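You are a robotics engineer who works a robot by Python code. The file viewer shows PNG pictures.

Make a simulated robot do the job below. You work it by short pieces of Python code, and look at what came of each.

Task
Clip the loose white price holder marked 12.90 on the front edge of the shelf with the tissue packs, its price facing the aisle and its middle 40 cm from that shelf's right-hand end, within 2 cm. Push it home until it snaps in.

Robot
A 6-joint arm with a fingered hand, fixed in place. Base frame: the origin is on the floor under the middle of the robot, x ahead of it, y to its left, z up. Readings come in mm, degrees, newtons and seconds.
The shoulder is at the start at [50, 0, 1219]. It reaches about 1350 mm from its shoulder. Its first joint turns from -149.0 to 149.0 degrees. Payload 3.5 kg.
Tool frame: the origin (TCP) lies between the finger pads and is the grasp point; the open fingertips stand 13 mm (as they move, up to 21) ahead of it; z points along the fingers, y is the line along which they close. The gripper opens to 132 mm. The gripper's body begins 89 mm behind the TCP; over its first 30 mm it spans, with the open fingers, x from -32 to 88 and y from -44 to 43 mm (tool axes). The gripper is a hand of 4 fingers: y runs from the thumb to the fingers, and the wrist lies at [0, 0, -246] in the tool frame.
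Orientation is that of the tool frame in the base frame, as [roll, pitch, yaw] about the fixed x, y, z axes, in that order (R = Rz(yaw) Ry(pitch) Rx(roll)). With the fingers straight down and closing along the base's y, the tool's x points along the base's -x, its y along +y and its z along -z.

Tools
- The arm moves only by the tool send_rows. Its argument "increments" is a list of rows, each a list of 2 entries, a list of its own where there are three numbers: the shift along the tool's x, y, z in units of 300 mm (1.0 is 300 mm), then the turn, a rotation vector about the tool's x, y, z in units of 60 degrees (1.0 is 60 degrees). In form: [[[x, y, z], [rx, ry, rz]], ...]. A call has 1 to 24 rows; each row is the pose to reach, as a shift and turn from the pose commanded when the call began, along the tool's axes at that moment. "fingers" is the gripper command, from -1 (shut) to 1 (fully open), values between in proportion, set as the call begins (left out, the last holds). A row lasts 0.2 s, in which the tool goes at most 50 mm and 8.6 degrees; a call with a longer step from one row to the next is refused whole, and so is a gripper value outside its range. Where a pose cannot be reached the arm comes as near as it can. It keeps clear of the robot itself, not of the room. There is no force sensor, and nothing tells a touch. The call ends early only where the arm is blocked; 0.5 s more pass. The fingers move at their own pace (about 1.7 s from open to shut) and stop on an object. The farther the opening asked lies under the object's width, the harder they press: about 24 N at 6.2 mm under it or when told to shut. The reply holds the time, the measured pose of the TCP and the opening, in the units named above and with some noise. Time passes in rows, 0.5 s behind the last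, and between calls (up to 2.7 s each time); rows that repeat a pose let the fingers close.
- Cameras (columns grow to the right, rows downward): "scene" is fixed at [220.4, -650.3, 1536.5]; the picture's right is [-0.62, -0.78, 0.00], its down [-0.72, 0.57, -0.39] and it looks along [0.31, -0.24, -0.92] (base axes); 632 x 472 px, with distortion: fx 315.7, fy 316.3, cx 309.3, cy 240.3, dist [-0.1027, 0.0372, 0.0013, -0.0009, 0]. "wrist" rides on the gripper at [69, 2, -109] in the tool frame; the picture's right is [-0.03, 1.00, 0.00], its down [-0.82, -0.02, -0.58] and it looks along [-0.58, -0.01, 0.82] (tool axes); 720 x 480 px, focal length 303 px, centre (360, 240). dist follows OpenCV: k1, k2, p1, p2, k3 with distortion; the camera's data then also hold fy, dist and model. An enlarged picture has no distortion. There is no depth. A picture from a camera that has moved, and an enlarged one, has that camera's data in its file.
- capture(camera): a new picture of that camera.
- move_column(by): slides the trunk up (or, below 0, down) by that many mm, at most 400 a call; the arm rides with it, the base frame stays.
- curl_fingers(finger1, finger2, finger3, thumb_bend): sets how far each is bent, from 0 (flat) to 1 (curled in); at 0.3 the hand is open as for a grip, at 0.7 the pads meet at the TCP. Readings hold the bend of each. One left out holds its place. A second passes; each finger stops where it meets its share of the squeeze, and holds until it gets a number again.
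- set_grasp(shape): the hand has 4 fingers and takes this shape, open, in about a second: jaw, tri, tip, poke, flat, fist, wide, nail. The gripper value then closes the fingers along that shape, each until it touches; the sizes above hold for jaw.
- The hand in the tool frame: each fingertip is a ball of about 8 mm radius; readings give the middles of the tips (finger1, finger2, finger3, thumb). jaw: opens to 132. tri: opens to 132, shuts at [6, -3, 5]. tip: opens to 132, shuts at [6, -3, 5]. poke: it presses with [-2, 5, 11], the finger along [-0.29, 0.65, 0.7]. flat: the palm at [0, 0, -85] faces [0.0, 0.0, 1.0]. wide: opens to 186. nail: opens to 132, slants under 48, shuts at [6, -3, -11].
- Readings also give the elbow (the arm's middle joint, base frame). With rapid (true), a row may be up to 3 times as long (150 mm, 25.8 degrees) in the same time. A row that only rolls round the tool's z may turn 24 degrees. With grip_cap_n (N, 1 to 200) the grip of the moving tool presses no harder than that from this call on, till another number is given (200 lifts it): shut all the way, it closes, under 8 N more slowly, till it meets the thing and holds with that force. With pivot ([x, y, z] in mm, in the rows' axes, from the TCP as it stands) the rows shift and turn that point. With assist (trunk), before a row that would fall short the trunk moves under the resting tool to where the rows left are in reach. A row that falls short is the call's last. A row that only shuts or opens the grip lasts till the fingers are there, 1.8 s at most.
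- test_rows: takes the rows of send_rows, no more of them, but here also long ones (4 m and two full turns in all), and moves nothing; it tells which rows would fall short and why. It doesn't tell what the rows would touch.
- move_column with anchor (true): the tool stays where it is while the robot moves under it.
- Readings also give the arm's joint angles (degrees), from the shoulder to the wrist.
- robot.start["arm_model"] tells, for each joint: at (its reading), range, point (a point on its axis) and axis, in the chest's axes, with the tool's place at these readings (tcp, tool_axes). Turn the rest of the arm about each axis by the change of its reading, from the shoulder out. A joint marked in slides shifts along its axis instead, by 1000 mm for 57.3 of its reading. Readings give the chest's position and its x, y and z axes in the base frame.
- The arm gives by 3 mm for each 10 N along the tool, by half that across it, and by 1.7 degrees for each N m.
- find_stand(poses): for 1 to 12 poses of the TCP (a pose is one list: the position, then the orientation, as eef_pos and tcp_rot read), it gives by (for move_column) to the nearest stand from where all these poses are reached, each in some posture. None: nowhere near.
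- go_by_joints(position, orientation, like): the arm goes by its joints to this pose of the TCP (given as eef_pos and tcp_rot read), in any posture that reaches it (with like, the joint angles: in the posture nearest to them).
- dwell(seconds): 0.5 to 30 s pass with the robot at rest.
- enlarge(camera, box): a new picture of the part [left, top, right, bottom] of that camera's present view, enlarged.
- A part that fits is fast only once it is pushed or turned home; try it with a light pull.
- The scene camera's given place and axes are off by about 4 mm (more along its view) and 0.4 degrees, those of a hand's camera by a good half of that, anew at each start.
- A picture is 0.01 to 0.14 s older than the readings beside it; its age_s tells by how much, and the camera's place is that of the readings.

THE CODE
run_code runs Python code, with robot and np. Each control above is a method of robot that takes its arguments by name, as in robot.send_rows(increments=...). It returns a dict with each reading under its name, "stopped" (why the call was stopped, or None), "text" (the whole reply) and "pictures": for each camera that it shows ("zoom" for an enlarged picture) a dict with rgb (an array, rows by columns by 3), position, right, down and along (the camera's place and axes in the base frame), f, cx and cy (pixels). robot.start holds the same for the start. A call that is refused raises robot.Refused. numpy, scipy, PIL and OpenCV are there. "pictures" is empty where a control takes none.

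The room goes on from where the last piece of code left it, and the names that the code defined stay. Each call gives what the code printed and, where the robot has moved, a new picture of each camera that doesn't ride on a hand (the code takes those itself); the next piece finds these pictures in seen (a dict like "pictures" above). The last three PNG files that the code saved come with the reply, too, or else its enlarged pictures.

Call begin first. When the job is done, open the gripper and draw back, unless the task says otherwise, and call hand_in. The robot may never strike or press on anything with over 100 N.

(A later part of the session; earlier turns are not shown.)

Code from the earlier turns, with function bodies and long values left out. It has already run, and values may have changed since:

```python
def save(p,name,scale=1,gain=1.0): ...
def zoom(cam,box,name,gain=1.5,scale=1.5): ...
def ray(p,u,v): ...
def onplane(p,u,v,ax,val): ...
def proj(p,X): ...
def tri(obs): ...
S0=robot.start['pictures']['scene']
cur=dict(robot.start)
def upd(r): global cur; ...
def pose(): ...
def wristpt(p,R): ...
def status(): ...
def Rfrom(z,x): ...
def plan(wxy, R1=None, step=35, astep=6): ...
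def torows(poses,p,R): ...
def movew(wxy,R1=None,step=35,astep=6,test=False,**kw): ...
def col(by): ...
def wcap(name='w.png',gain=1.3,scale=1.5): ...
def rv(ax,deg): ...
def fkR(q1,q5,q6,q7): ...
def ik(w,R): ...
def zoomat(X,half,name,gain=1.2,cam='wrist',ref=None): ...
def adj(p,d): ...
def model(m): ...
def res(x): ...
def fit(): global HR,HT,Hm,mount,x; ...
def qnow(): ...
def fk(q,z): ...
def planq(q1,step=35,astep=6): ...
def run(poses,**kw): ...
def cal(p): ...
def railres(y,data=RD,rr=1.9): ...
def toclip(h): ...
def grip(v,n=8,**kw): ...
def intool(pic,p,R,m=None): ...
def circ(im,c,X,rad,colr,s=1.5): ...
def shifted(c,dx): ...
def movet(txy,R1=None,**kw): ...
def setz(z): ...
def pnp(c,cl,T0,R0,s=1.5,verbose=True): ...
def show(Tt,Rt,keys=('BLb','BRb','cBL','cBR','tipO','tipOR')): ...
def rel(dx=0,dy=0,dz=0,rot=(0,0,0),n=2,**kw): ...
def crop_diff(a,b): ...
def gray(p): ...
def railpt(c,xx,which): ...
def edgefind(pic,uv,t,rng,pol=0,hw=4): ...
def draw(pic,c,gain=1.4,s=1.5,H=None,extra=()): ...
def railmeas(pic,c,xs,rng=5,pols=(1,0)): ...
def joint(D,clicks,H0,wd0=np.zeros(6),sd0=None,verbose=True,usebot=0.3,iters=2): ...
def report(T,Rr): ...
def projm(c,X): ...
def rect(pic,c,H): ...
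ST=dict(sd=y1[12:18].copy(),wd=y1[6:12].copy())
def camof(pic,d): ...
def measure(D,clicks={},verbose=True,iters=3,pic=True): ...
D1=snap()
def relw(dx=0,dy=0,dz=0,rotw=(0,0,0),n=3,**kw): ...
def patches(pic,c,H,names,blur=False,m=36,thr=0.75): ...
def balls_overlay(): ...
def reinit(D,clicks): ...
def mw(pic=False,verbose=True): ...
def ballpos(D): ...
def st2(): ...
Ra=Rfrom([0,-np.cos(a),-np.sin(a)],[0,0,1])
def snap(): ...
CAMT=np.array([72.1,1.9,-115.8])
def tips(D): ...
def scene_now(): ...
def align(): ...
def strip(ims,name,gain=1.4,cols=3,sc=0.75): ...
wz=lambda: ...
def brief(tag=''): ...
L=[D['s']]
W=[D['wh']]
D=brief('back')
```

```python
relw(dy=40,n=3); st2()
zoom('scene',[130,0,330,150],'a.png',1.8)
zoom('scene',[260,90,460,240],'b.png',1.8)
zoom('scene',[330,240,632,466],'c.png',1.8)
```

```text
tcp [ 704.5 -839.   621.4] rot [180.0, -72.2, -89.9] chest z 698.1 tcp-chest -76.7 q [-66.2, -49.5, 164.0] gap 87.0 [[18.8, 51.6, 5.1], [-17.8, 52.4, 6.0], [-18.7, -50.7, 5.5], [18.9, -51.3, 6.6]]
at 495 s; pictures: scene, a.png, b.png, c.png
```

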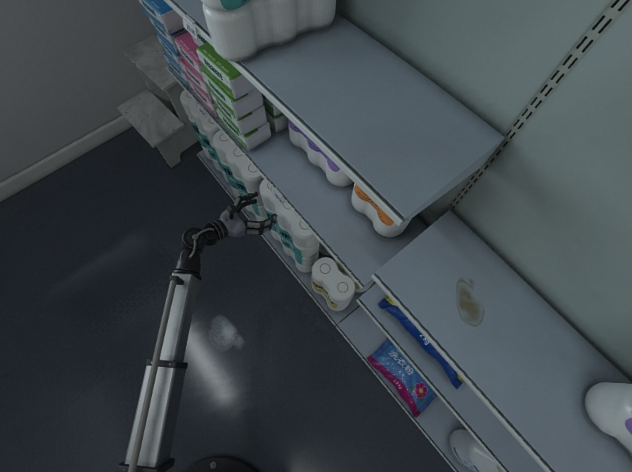

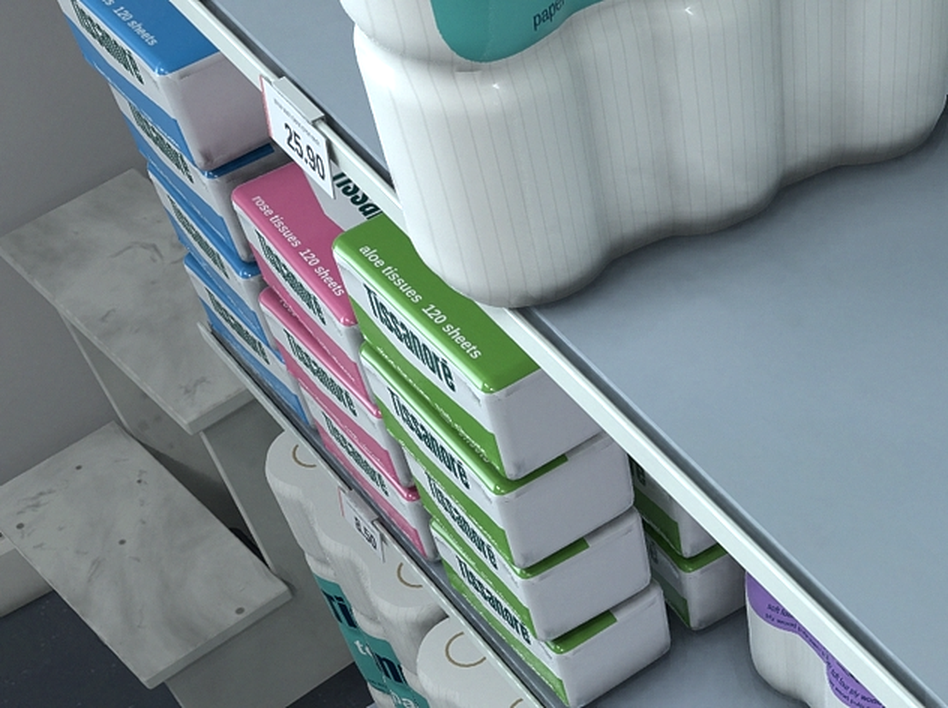

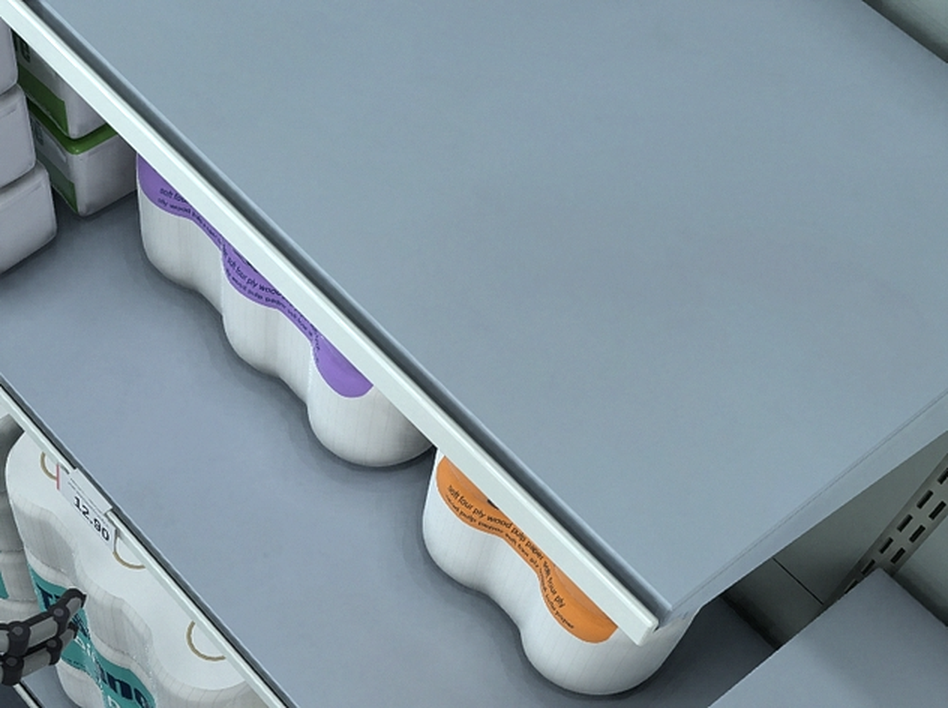

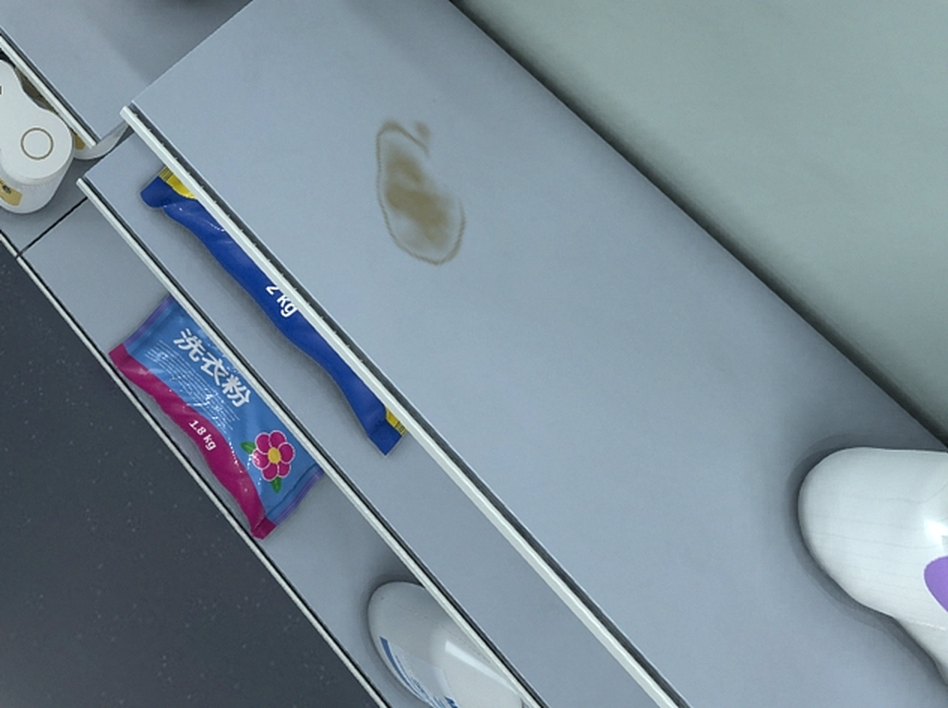

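```python
import os,glob,types
np.set_printoptions(precision=2,suppress=True,linewidth=160)
g=dict(globals())
print([k for k,v in g.items() if isinstance(v,types.FunctionType)])
for k,v in g.items():
    if isinstance(v,np.ndarray) and v.shape==(3,3): print(k,'x',v[:,0],'y',v[:,1],'z',v[:,2])
for k,v in g.items():
    if isinstance(v,dict) and 'p' in v and 'R' in v: print(k,v['p'],v['R'][:,2],list(v.keys()))
print(os.getcwd(), len(glob.glob('*.png')))
print(sorted([f for f in glob.glob('*.png') if not f[0].isdigit()]))
```

```text
['save', 'zoom', 'ray', 'onplane', 'proj', 'tri', 'upd', 'pose', 'wristpt', 'status', 'Rfrom', 'plan', 'torows', 'movew', 'col', 'wcap', 'rv', 'fkR', 'ik', 'zoomat', 'least_squares', 'adj', 'model', 'res', 'fit', 'qnow', 'fk', 'planq', 'run', 'cal', 'railres', 'toclip', 'grip', 'intool', 'circ', 'shifted', 'movet', 'setz', 'pnp', 'show', 'rel', 'crop_diff', 'map_coordinates', 'gaussian_filter', 'gray', 'railpt', 'edgefind', 'snap', 'draw', 'railmeas', 'joint', 'report', 'projm', 'rect', 'patches', 'camof', 'measure', 'relw', '_patches', 'balls_overlay', 'reinit', 'mw', 'ballpos', 'st2', 'tips', 'scene_now', 'align', 'f', 'strip', 'wz', 'brief']
Rd x [0. 1. 0.] y [ 1. -0.  0.] z [ 0.  0. -1.]
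Rs x [-0.57  0.23 -0.79] y [0.37 0.93 0.  ] z [ 0.73 -0.3  -0.62]
R x [ 0.   -0.32  0.95] y [-1.  0.  0.] z [-0.   -0.95 -0.32]
R0 x [-0.  1. -0.] y [0. 0. 1.] z [ 1.  0. -0.]
Rs2 x [-0.45  0.46 -0.76] y [0.51 0.84 0.2 ] z [ 0.73 -0.3  -0.62]
HR x [ 0.99 -0.11 -0.  ] y [0.1  0.93 0.36] z [-0.04 -0.36  0.93]
Rx x [1. 0. 0.] y [ 0. -1.  0.] z [ 0.  0. -1.]
Ry x [ 0. -1.  0.] y [-1. -0. -0.] z [ 0.  0. -1.]
Rv x [ 0.   -0.26  0.97] y [-1. -0.  0.] z [ 0.   -0.97 -0.26]
Rv2 x [ 0.14 -0.2   0.97] y [-0.82 -0.57  0.  ] z [ 0.56 -0.79 -0.24]
Rl x [ 0.    0.42 -0.91] y [1. 0. 0.] z [ 0.   -0.91 -0.42]
Rg x [ 0.99 -0.11  0.  ] y [-0.11 -0.99 -0.  ] z [ 0.  0. -1.]
Rt x [ 1.   -0.04  0.  ] y [-0.03 -0.95 -0.32] z [ 0.02  0.32 -0.95]
RH x [-1.  0.  0.] y [ 0.   -0.21  0.98] z [0.   0.98 0.21]
Rf x [-1.    0.02 -0.03] y [ 0.04  0.51 -0.86] z [-0.   -0.86 -0.51]
Hh x [-8.15 -0.71 -0.  ] y [-0.25  8.65  0.  ] z [364.32 333.9    1.  ]
cR x [ 0.07  0.5  -0.86] y [0.82 0.47 0.34] z [ 0.57 -0.72 -0.38]
M_ x [-0.62 -0.78  0.  ] y [-0.72  0.57 -0.39] z [ 0.31 -0.24 -0.92]
Rp x [-1.  0.  0.] y [ 0.    0.21 -0.98] z [ 0.   -0.98 -0.21]
Ra x [ 0.   -0.31  0.95] y [-1. -0.  0.] z [ 0.   -0.95 -0.31]
Rq x [ 0.   -0.95  0.31] y [-1. -0.  0.] z [ 0.   -0.31 -0.95]
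Rk x [-1.  0.  0.] y [ 0.    0.94 -0.34] z [ 0.   -0.34 -0.94]
RK x [-1.   -0.01 -0.01] y [-0.    0.87 -0.5 ] z [ 0.01 -0.5  -0.87]
D0 [ 702.4 -907.2  667.4] [-0.   -0.86 -0.51] ['p', 'R', 'wa', 'wb', 'wc', 's']
D1 [ 702.4 -907.2  667.4] [-0.   -0.86 -0.51] ['p', 'R', 'wa', 'wb', 'wc', 'wh', 's']
D [ 703.  -878.9  622.3] [ 0.   -0.95 -0.31] ['p', 'R', 'wa', 'wb', 'wh', 's']
/workdir/runs/start0 14
['a.png', 'b.png', 'c.png', 'nail.png', 'o.png', 'o2.png', 's.png', 'tip.png', 'tri.png', 'w.png', 'z.png', 'z1.png', 'z2.png', 'z3.png']
at 495 s; pictures: none, as the robot has not moved
```

```python
strip([D1['wa'],D1['wb'],D1['wc'],D1['wh']],'w.png',cols=2,gain=1.5)
save(D1['s'],'s.png',1.5,1.6)
print(ST.keys())
for k in ['tA','wA','tgt','tQ','tK','CAMT','RAIL','mount']: print(k,globals()[k])
for k,v in g.items():
    if isinstance(v,np.ndarray) and v.size<=3 and v.ndim==1: print(k,v,end='; ')
```

```text
dict_keys(['sd', 'wd', 'Hc', 'H'])
tA [ 705.   -889.68  616.93]
wA [ 705.   -655.34  693.07]
tgt [ 706.   -913.18  642.68]
tQ [ 704.   -889.94  680.39]
tK [ 705.   -947.49  652.15]
CAMT [  72.1    1.9 -115.8]
RAIL {'yf': -906.0, 'T': 4.55, 'zt': 658.8, 'zb': 640.8, 'r': 1.9}
mount [-0.2   1.34 -7.3  -0.05 -0.13 -0.05]
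p [ 702.6 -867.6  636.1]; tgt [ 706.   -913.18  642.68]; e [0.06 0.06]; HT [  64.56 -915.6   810.45]; sh [ 0.  -2.3 -1.5]; X [  44.16 -908.54  804.63]; X2 [ 303.59 -916.26  657.97]; X3 [ 303.37 -906.03  641.5 ]; o [ 634.3  -799.06  665.74]; h [-21.     2.29  -0.23]; hx [ 0.99 -0.11  0.  ]; Tt [  0.39 -10.53 -11.78]; Hs [ 703.   -901.28  659.2 ]; pf [ 703.75 -906.02  644.14]; wf [ 706.15 -697.21  774.15]; _ [ 634.3  -799.06  665.74]; cp [ 629.1  -802.63  723.92]; d1 [ 0.43 -0.9   0.08]; d2 [ 0.63 -0.77  0.07]; ab [120.43 139.91]; B1 [ 686.57 -907.12  675.42]; B2 [ 722.57 -907.21  675.02]; ballT [  0.  -30.7 -11. ]; X850 [1201.1  -903.7   656.38]; pM [ 990.9 -806.5  701.2]; tA [ 705.   -889.68  616.93]; wA [ 705.   -655.34  693.07]; CAMT [  72.1    1.9 -115.8]; tQ [ 704.   -889.94  680.39]; wQ [ 704.   -813.79  914.73]; pK [ 703.6 -765.   749.6]; DIP [ 10.08  31.44 -27.72]; PIP [ 29.58  55.86 -50.43]; KN [  0.   31.4 -28.3]; tK [ 705.   -947.49  652.15]; tF [ 702.65 -881.28  637.43];
at 495 s; pictures: w.png, s.png
```

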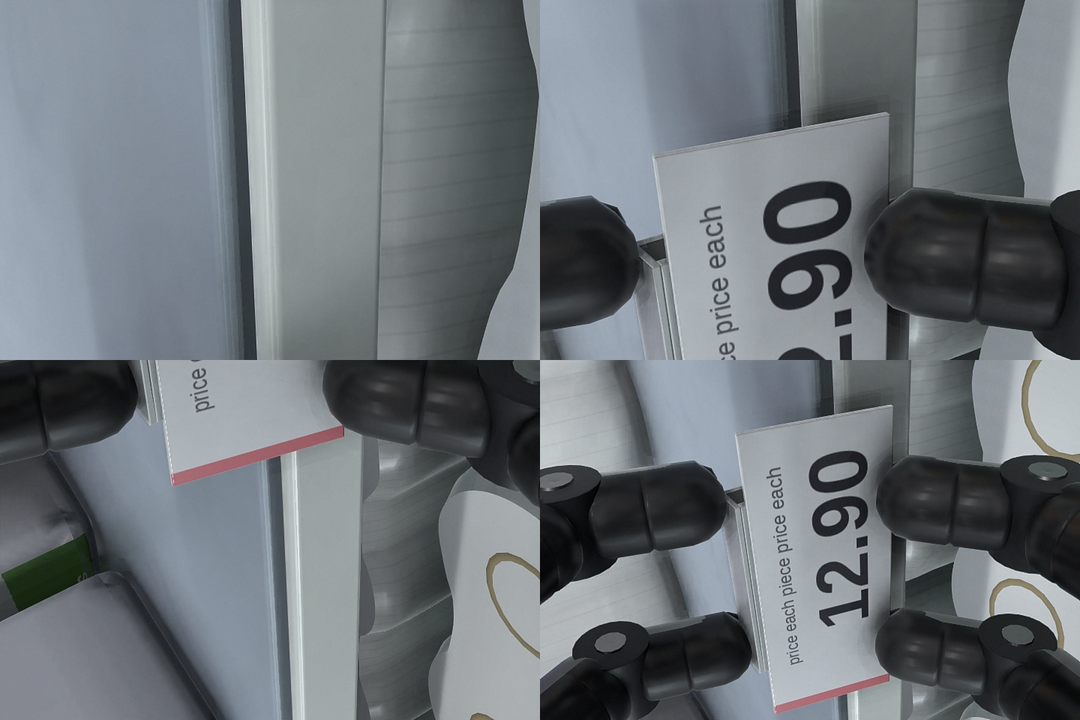

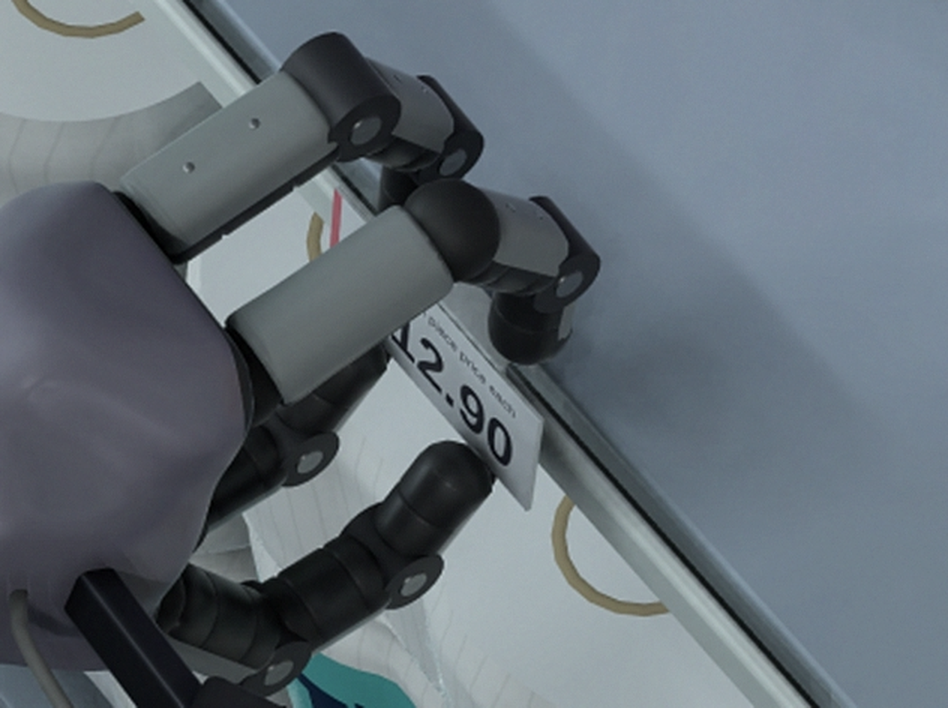

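View /workdir/runs/start0/nail.png

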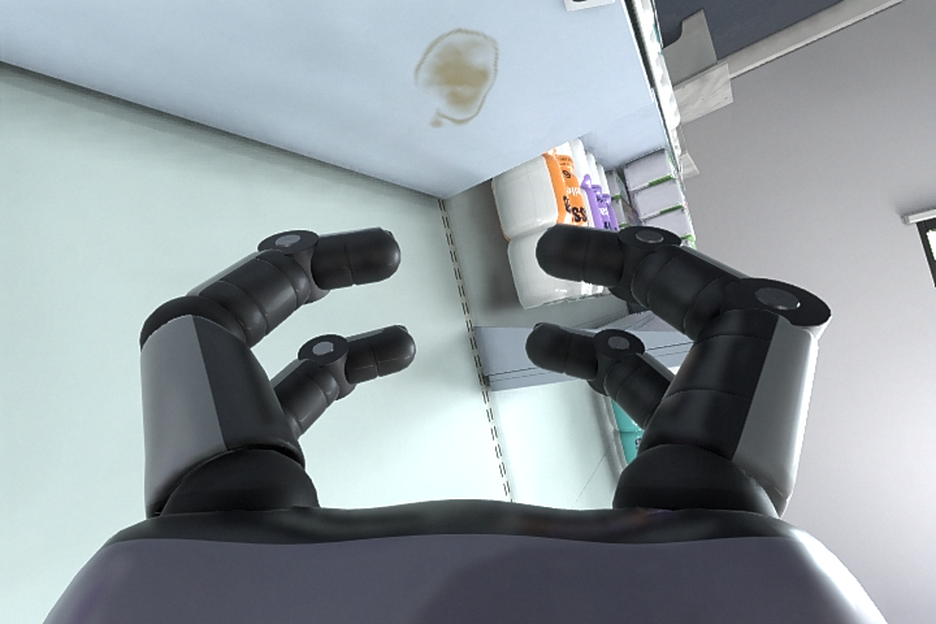

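```python
col(-6.0); st2()
movet([704,-870],Ra); st2()
movet([704,-884],Ra); st2()
D=brief('pre'); save(D['wh'],'w.png',1.2,1.4); save(D['s'],'s.png',1,1.4); tips(D)
```

```text
tcp [ 703.9 -839.3  616.8] rot [179.9, -71.9, -89.8] chest z 692.2 tcp-chest -75.4 q [-65.9, -49.6, 163.8] gap 87.0 [[18.8, 51.6, 5.1], [-17.8, 52.4, 6.0], [-18.7, -50.7, 5.5], [18.9, -51.3, 6.6]]
tcp [ 704.1 -870.5  617.1] rot [179.8, -72.0, -89.7] chest z 692.3 tcp-chest -75.2 q [-65.5, -48.3, 163.1] gap 87.0 [[18.8, 51.6, 5.1], [-17.8, 52.4, 6.0], [-18.7, -50.7, 5.5], [18.9, -51.3, 6.6]]
tcp [ 702.5 -884.2  616.9] rot [179.9, -72.0, -89.8] chest z 692.3 tcp-chest -75.4 q [-65.3, -47.7, 162.8] gap 87.0 [[18.8, 51.6, 5.1], [-17.8, 52.4, 6.0], [-18.7, -50.7, 5.5], [18.9, -51.3, 6.6]]
pre chest 692.3 | mouth y offset -0.20 back tip above rail -8.52 front tip -7.92 to seat 0.07 |  -0.02 | x 704.6575780344056 rot err (base xyz) [-4.44 -0.13  0.12] |  [ 52.88 -25.29   3.78]   [-50.02 -25.72   2.22]  | cost 3.2 
f1 world [ 651.82 -896.27  632.98] in plate frame [ 52.88 -25.29   3.78] by readings [ 53.76 -25.21   5.12]
th world [ 754.72 -897.54  632.56] in plate frame [-50.02 -25.72   2.22] by readings [-49.14 -25.65   3.56]
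at 497 s; pictures: scene, w.png, s.png
```

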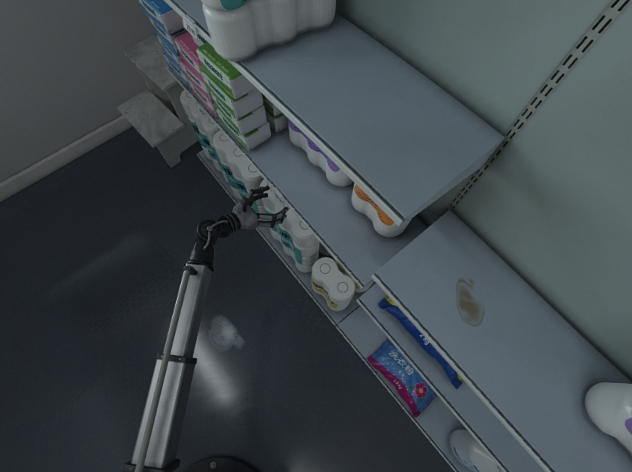

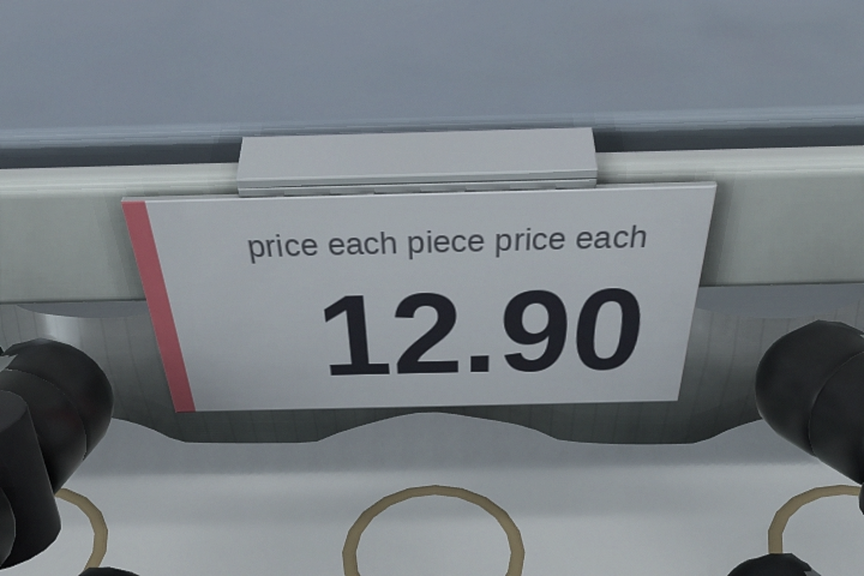

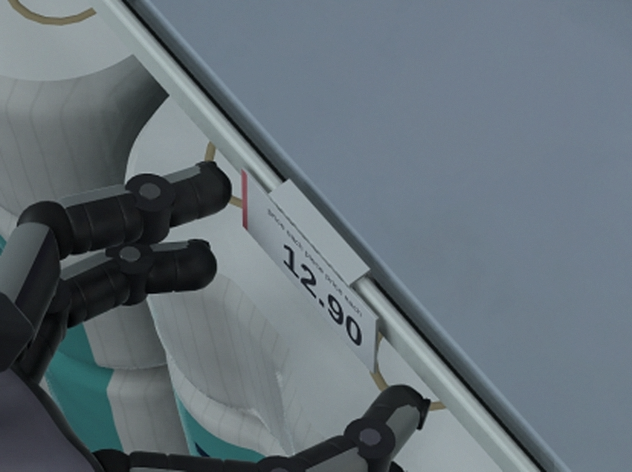

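```python
def tipsn(D):
    cw=adj(D['wh'],mount+ST['wd']/0.7); p,R=pose(); T,Rr=ST['H']
    X=cw['position']+R@(np.array([18,0,5.])-CAMT); return X,Rr.T@(X-T)
def br(tag=''):
    import io,contextlib
    b=io.StringIO()
    with contextlib.redirect_stdout(b): D,H=mw()
    t=b.getvalue().split('\n'); X,Y=tipsn(D); p,R=pose()
    print(tag,'|',t[1][8:],'| y2',t[2].split('offset')[1][:6],'seat2',t[2].split('to seat')[1],'|',t[3].replace('rot err (base xyz)','rot'),'| tip',X,Y,'|',t[0][:9],'| tcp-chest %.1f'%(p[2]-cur['chest position'][2]))
    return D
relw(dy=-2.6); D=br('in')
L=[D['s']]; W=[D['wh']]
grip(-1,n=16,grip_cap_n=5); D=br('pinch'); st2(); L.append(D['s']); W.append(D['wh'])
strip(L,'s.png',cols=2); strip(W,'w.png',cols=2)
```

```text
in | mouth y offset -0.18 back tip above rail -8.50 front tip -7.91 to seat 0.08 | y2  -0.29 seat2  -0.01 | x 703.5587756586245 rot [-4.49 -0.13  0.14] | tip [ 702.64 -897.44  632.04] [  0.96 -26.17   2.38] | cost 2.6  | tcp-chest -76.0
pinch | mouth y offset -0.24 back tip above rail -7.77 front tip -7.27 to seat 0.76 | y2  -0.35 seat2  0.03 | x 705.5142013862596 rot [-5.35 -1.    0.11] | tip [ 703.32 -896.96  632.59] [  2.62 -25.87   3.24] | cost 2.7  | tcp-chest -75.5
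tcp [ 703.4 -886.3  616.8] rot [-179.9, -72.2, -89.9] chest z 692.3 tcp-chest -75.5 q [-65.4, -47.6, 162.8] gap 44.0 [[17.7, 37.9, 4.8], [-18.4, 5.8, 4.9], [-17.7, -5.9, 5.2], [19.3, -42.9, 4.7]]
at 502 s; pictures: scene, s.png, w.png
```

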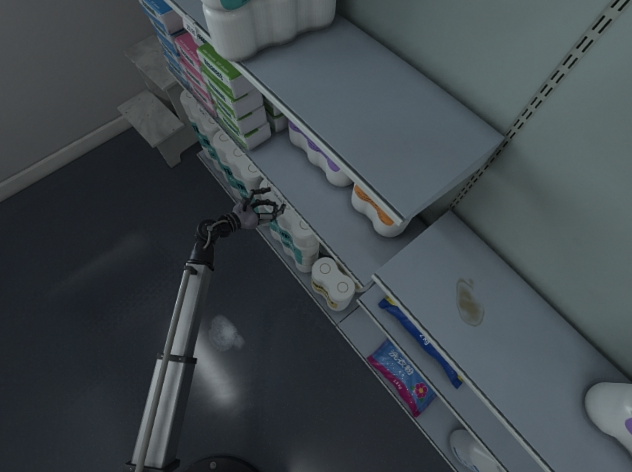

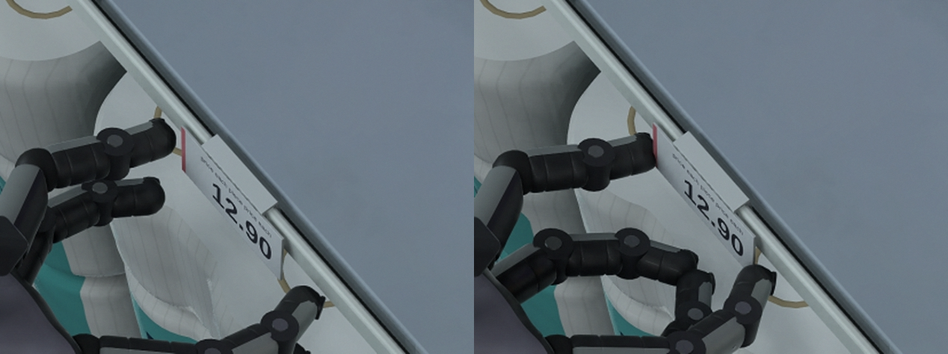

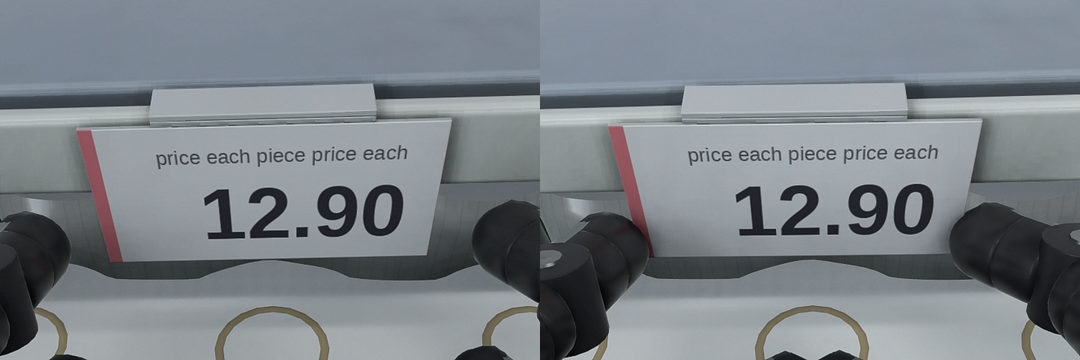

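```python
grip(0.25,n=6); D=br('open')
relw(dy=-1.8,dx=1.0); D=br('in')
X,Y=tipsn(D)
for k in range(3):
    if abs(Y[2]-0.5)<0.5: break
    relw(dy=-(Y[2]-0.5)); D=br('in'); X,Y=tipsn(D)
L=[D['s']]; W=[D['wh']]
grip(-1,n=16,grip_cap_n=5); D=br('pinch'); st2(); L.append(D['s']); W.append(D['wh'])
strip(L,'s.png',cols=2); strip(W,'w.png',cols=2)
```

```text
open | mouth y offset -0.22 back tip above rail -8.52 front tip -7.93 to seat 0.06 | y2  -0.27 seat2  -0.00 | x 705.9597822884315 rot [-4.52 -0.09  0.07] | tip [ 703.92 -897.16  631.87] [  2.07 -26.36   2.66] | cost 2.8  | tcp-chest -75.2
in | mouth y offset -0.17 back tip above rail -8.49 front tip -7.91 to seat 0.09 | y2  -0.28 seat2  0.00 | x 705.6217785998133 rot [-4.58 -0.13  0.13] | tip [ 703.98 -898.89  631.73] [  1.69 -26.27   0.92] | cost 2.4  | tcp-chest -75.1
pinch | mouth y offset -0.03 back tip above rail -8.57 front tip -7.88 to seat 0.07 | y2  -0.21 seat2  -0.04 | x 705.006786331577 rot [-3.5  -0.16  0.24] | tip [ 703.96 -898.83  631.8 ] [  1.1  -26.3    0.52] | cost 2.5  | tcp-chest -75.1
tcp [ 704.  -887.6  617.2] rot [-180.0, -71.9, -89.8] chest z 692.3 tcp-chest -75.1 q [-65.3, -47.6, 162.7] gap 43.4 [[18.5, 40.1, 4.9], [-17.5, 6.3, 5.5], [-17.9, -4.6, 5.3], [18.6, -42.3, 5.2]]
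at 510 s; pictures: scene, s.png, w.png
```

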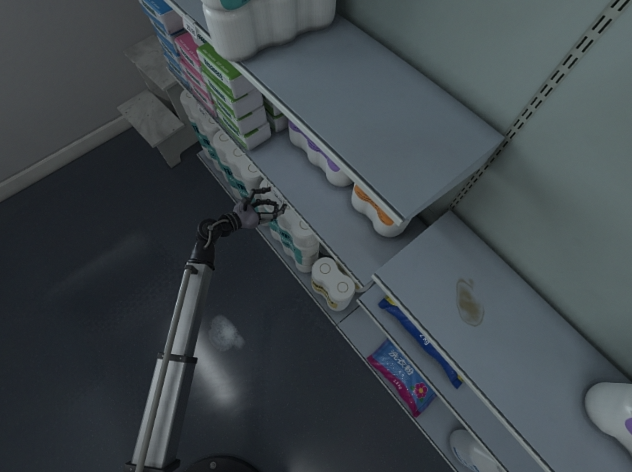

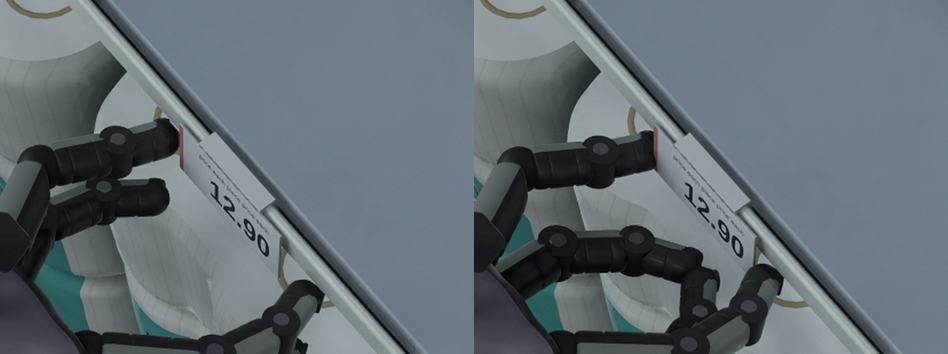

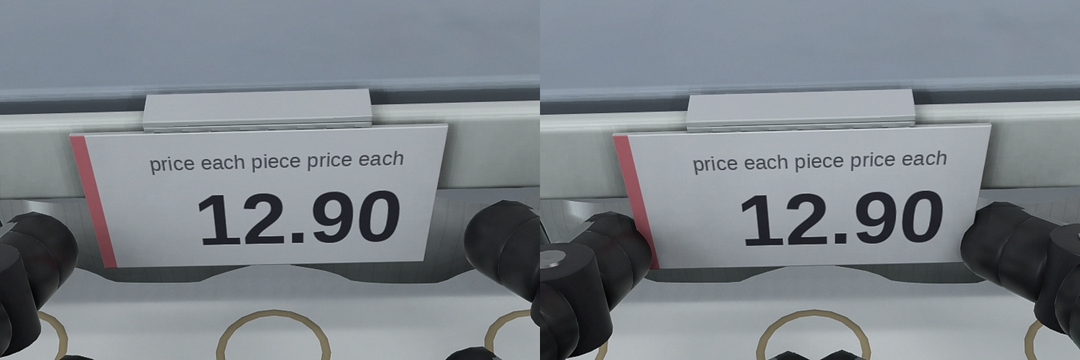

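```python
relw(dy=2.3); D=br('y'); L=[D['s']]; W=[D['wh']]
X,Y=tipsn(D)
if X[1]<-897.0:
    relw(dy=-896.5-X[1]); D=br('y2'); X,Y=tipsn(D)
for k in range(2):
    z0=X[2]; col(3.0); D=br('up%d'%k); L.append(D['s']); W.append(D['wh']); X,Y=tipsn(D)
    if X[2]-z0<1.8: break
strip(L,'s.png',cols=2); strip(W,'w.png',cols=2)
```

```text
y | mouth y offset 0.45 back tip above rail -8.92 front tip -7.88 to seat -0.08 | y2  0.32  seat2  -0.16 | x 704.7324096805454 rot [ 0.06 -0.11  0.17] | tip [ 703.66 -897.18  632.16] [  1.1 -26.4   0.5] | cost 2.7  | tcp-chest -75.7
y2 | mouth y offset 0.44 back tip above rail -8.92 front tip -7.90 to seat -0.09 | y2  0.30  seat2  -0.18 | x 704.6781143821229 rot [-0.08 -0.11  0.18] | tip [ 703.62 -897.15  631.92] [  1.09 -26.62   0.54] | cost 2.6  | tcp-chest -75.8
up0 | mouth y offset 0.42 back tip above rail -7.38 front tip -6.12 to seat 1.56 | y2  0.26  seat2  1.48 | x 705.0630441541621 rot [ 2.27 -0.1   0.22] | tip [ 704.22 -896.72  634.49] [  0.87 -26.11   0.37] | cost 2.6  | tcp-chest -76.3
up1 | mouth y offset 0.40 back tip above rail -3.89 front tip -2.71 to seat 5.01 | y2  0.21  seat2  4.95 | x 704.4918012755567 rot [ 1.59 -0.08  0.27] | tip [ 703.5  -896.93  637.8 ] [  1.   -26.14   0.4 ] | cost 2.3  | tcp-chest -75.9
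at 512 s; pictures: scene, s.png, w.png
```

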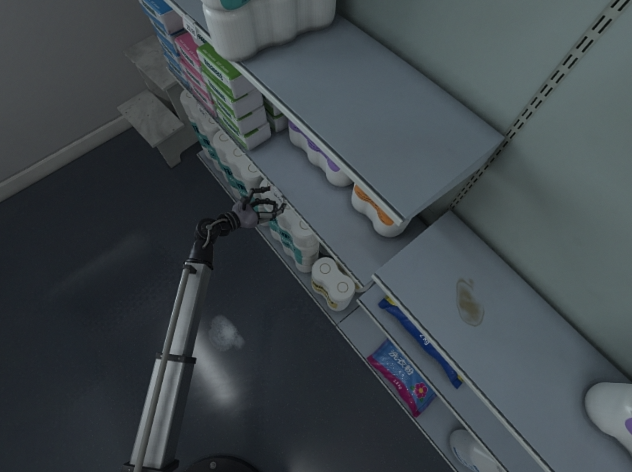

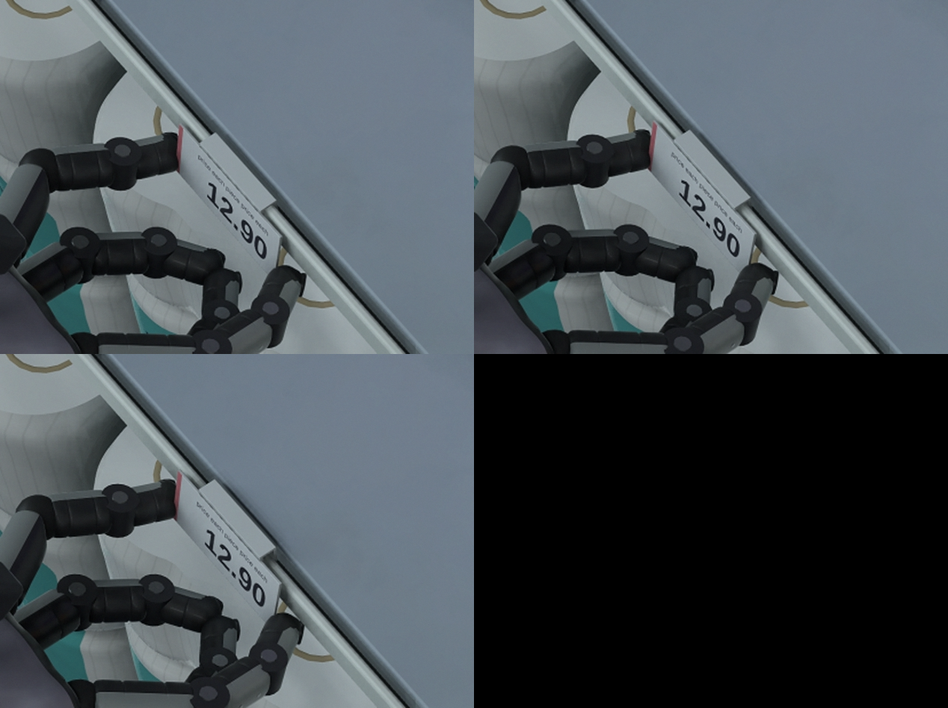

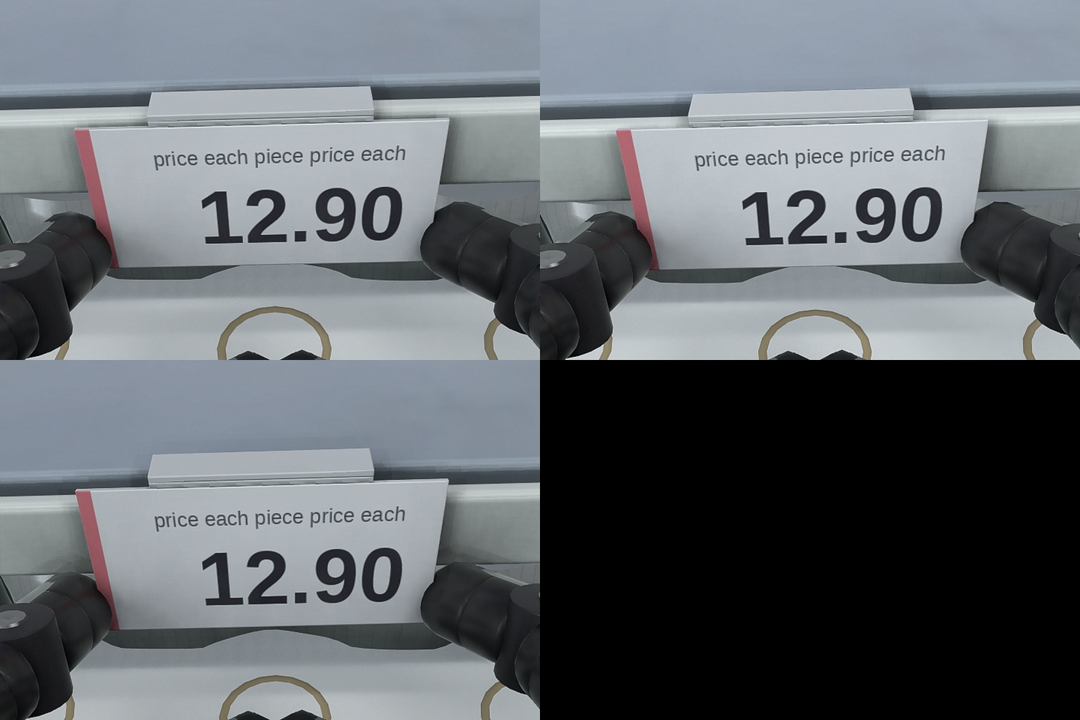

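```python
L=[];W=[]
for k in range(3):
    z0=X[2]; col(3.0); D=br('up%d'%k); L.append(D['s']); W.append(D['wh']); X,Y=tipsn(D)
    if X[2]-z0<1.5 or abs(Y[2]-0.5)>1.2: break
strip(L,'s.png',cols=2); strip(W,'w.png',cols=2)
```

```text
up0 | mouth y offset 0.40 back tip above rail -3.68 front tip -2.49 to seat 5.23 | y2  0.19  seat2  5.18 | x 705.4548637696091 rot [ 1.71 -0.06  0.29] | tip [ 704.65 -896.98  638.25] [  0.8  -25.93   0.37] | cost 2.1  | tcp-chest -77.7
at 513 s; pictures: scene, s.png, w.png
```

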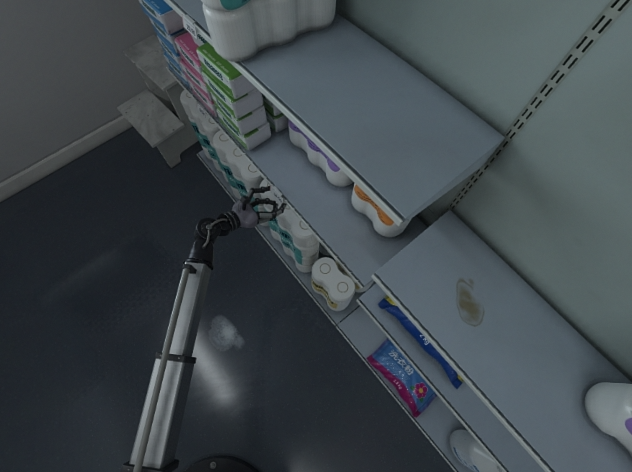

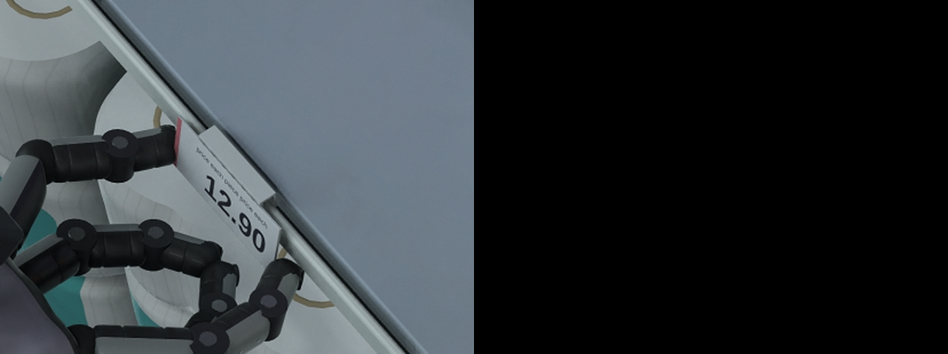

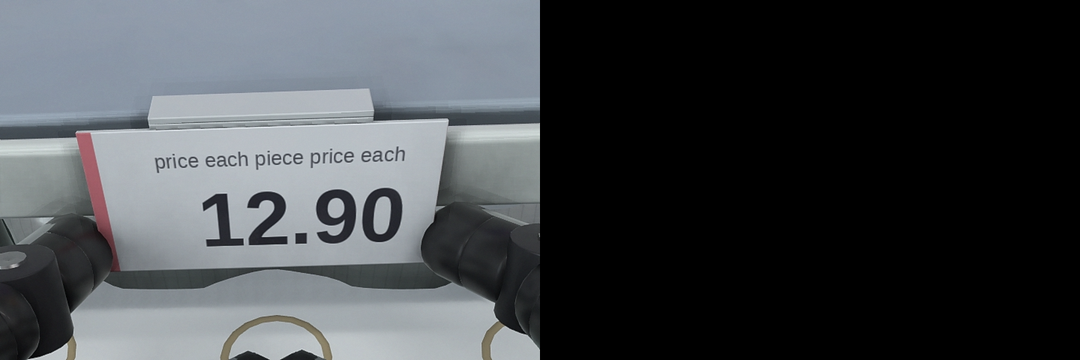

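```python
col(-3.0); D=br('dn')
relw(dy=1.5); D=br('y'); X,Y=tipsn(D)
L=[D['s']]; W=[D['wh']]
for k in range(3):
    z0=X[2]; col(3.0); D=br('up%d'%k); L.append(D['s']); W.append(D['wh']); X,Y=tipsn(D)
    if X[2]-z0<1.5 or abs(Y[2]-0.5)>1.2: break
strip(L,'s.png',cols=2); strip(W,'w.png',cols=2)
```

```text
dn | mouth y offset 0.40 back tip above rail -3.84 front tip -2.65 to seat 5.07 | y2  0.22  seat2  5.00 | x 704.640703513184 rot [ 1.56 -0.09  0.25] | tip [ 703.85 -896.79  637.73] [  0.81 -26.29   0.52] | cost 2.3  | tcp-chest -75.7
y | mouth y offset 0.42 back tip above rail -4.87 front tip -3.11 to seat 4.25 | y2  0.24  seat2  4.08 | x 704.4198429864153 rot [ 7.64 -0.22  0.26] | tip [ 703.47 -895.18  638.44] [  1.01 -25.99   0.37] | cost 2.4  | tcp-chest -76.2
up0 | mouth y offset 0.47 back tip above rail -4.12 front tip -2.32 to seat 5.01 | y2  0.33  seat2  4.65 | x 705.5502125596935 rot [ 8.01 -0.47  0.23] | tip [ 705.15 -894.95  639.16] [  0.57 -26.05   0.4 ] | cost 2.4  | tcp-chest -75.7
at 515 s; pictures: scene, s.png, w.png
```

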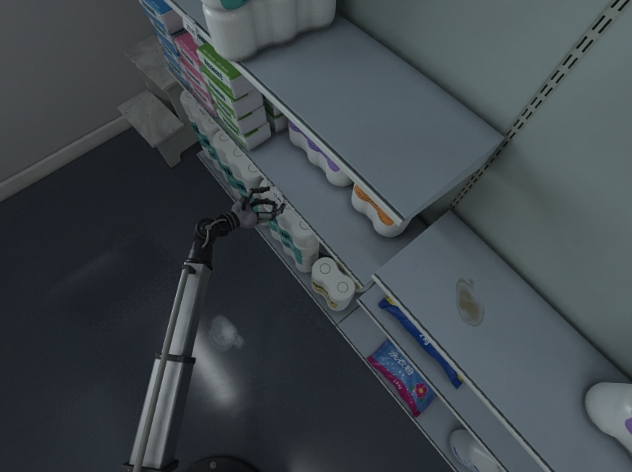

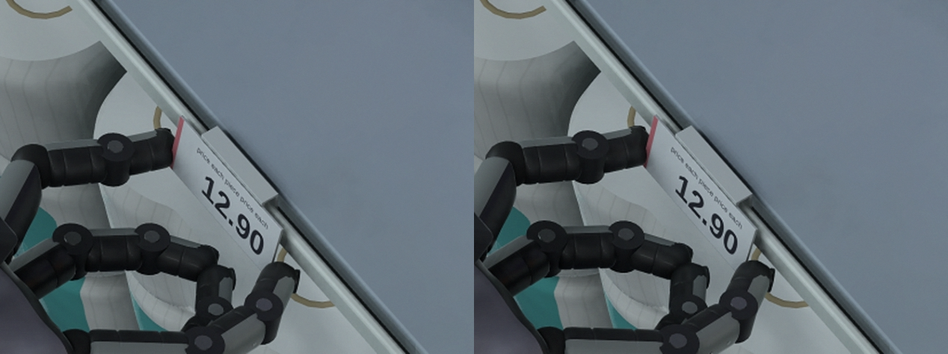

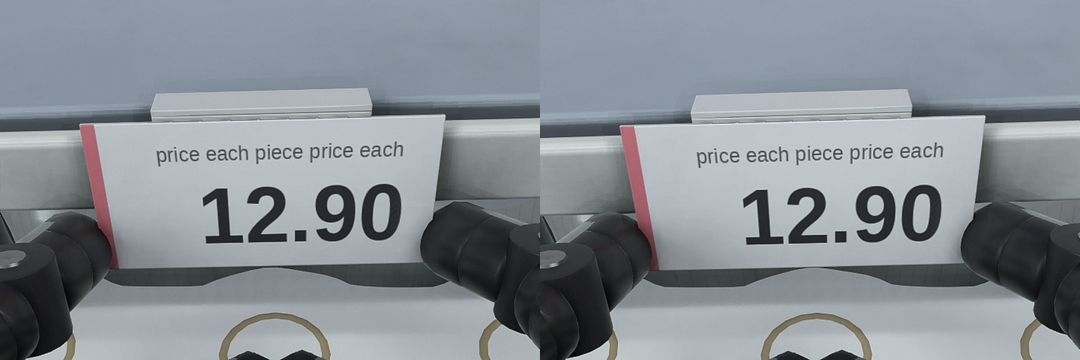

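```python
st2()
a=robot.enlarge(camera='wrist',box=[200,110,320,190])['pictures']['zoom']
b=robot.enlarge(camera='wrist',box=[420,100,540,180])['pictures']['zoom']
strip([a,b],'w.png',cols=2,gain=2.0,sc=1)
u,v=proj(S0,[703,-903,650]); s=robot.enlarge(camera='scene',box=[int(u-24),int(v-18),int(u+24),int(v+18)])['pictures']['zoom']; save(s,'s.png',1.8,2.2)
```

```text
tcp [ 704.6 -883.7  624.2] rot [-178.8, -71.9, -91.0] chest z 699.9 tcp-chest -75.7 q [-65.2, -47.8, 163.2] gap 43.6 [[18.3, 40.0, 6.2], [-17.5, 6.3, 5.5], [-17.9, -4.6, 5.3], [19.3, -42.0, 5.4]]
at 515 s; pictures: w.png, s.png
```

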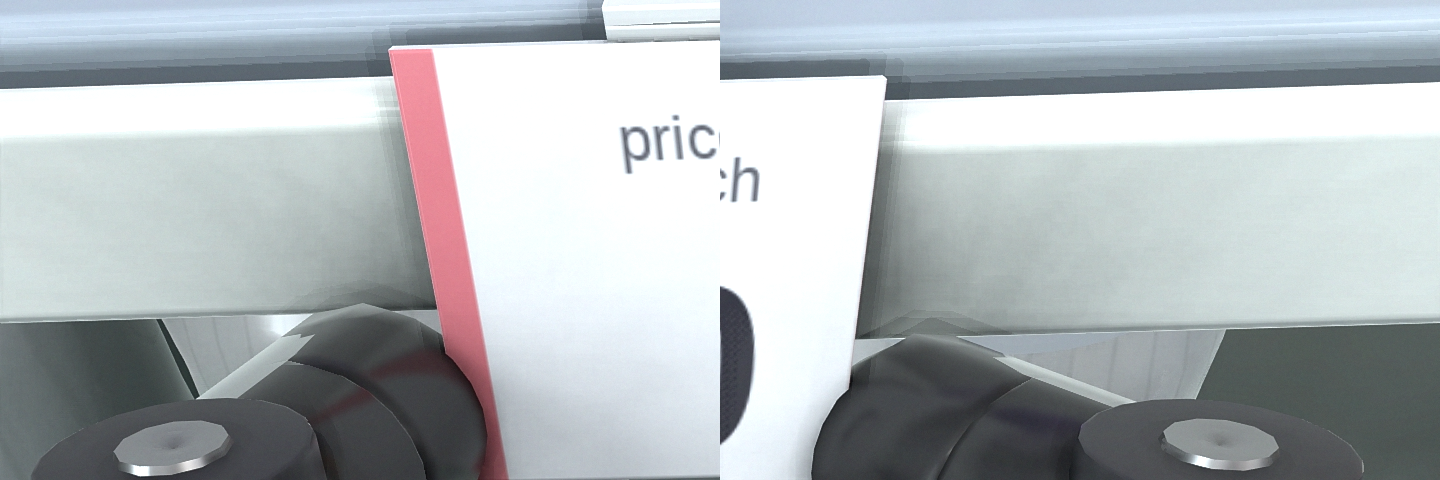

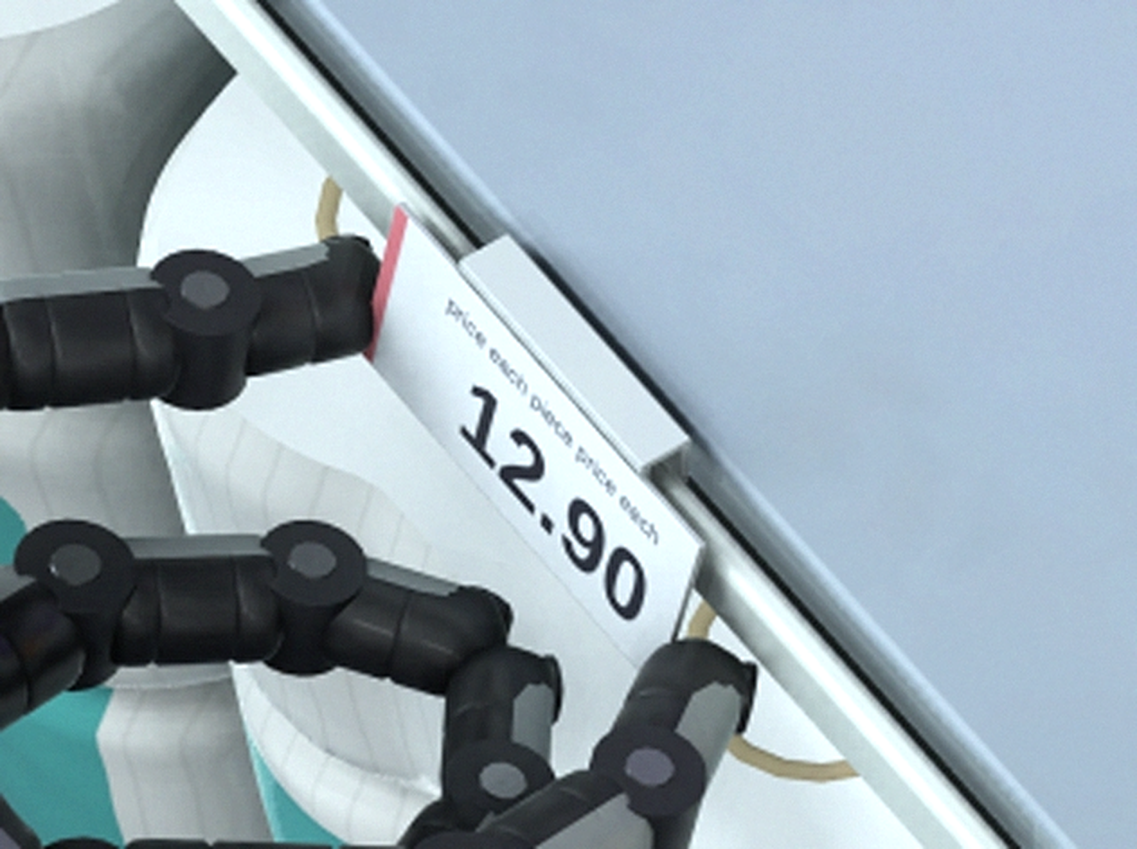

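```python
col(2.5); D=br('up'); st2()
a=robot.enlarge(camera='wrist',box=[200,110,320,190])['pictures']['zoom']
b=robot.enlarge(camera='wrist',box=[420,100,540,180])['pictures']['zoom']
strip([a,b],'w.png',cols=2,gain=2.0,sc=1)
u,v=proj(S0,[703,-903,650]); s=robot.enlarge(camera='scene',box=[int(u-24),int(v-18),int(u+24),int(v+18)])['pictures']['zoom']; save(s,'s.png',1.8,2.2)
```

```text
up | mouth y offset 0.36 back tip above rail -3.59 front tip -1.78 to seat 5.54 | y2  0.19  seat2  4.83 | x 705.7795683566271 rot [ 8.2  -0.95  0.29] | tip [ 705.31 -895.11  639.69] [  0.84 -25.89   0.37] | cost 2.2  | tcp-chest -77.3
tcp [ 704.5 -883.5  624.7] rot [-177.3, -71.7, -92.5] chest z 702.0 tcp-chest -77.3 q [-64.9, -47.7, 163.4] gap 43.6 [[18.3, 40.0, 6.2], [-17.5, 6.3, 5.5], [-17.9, -4.6, 5.3], [19.3, -42.0, 5.4]]
at 516 s; pictures: scene, w.png, s.png
```

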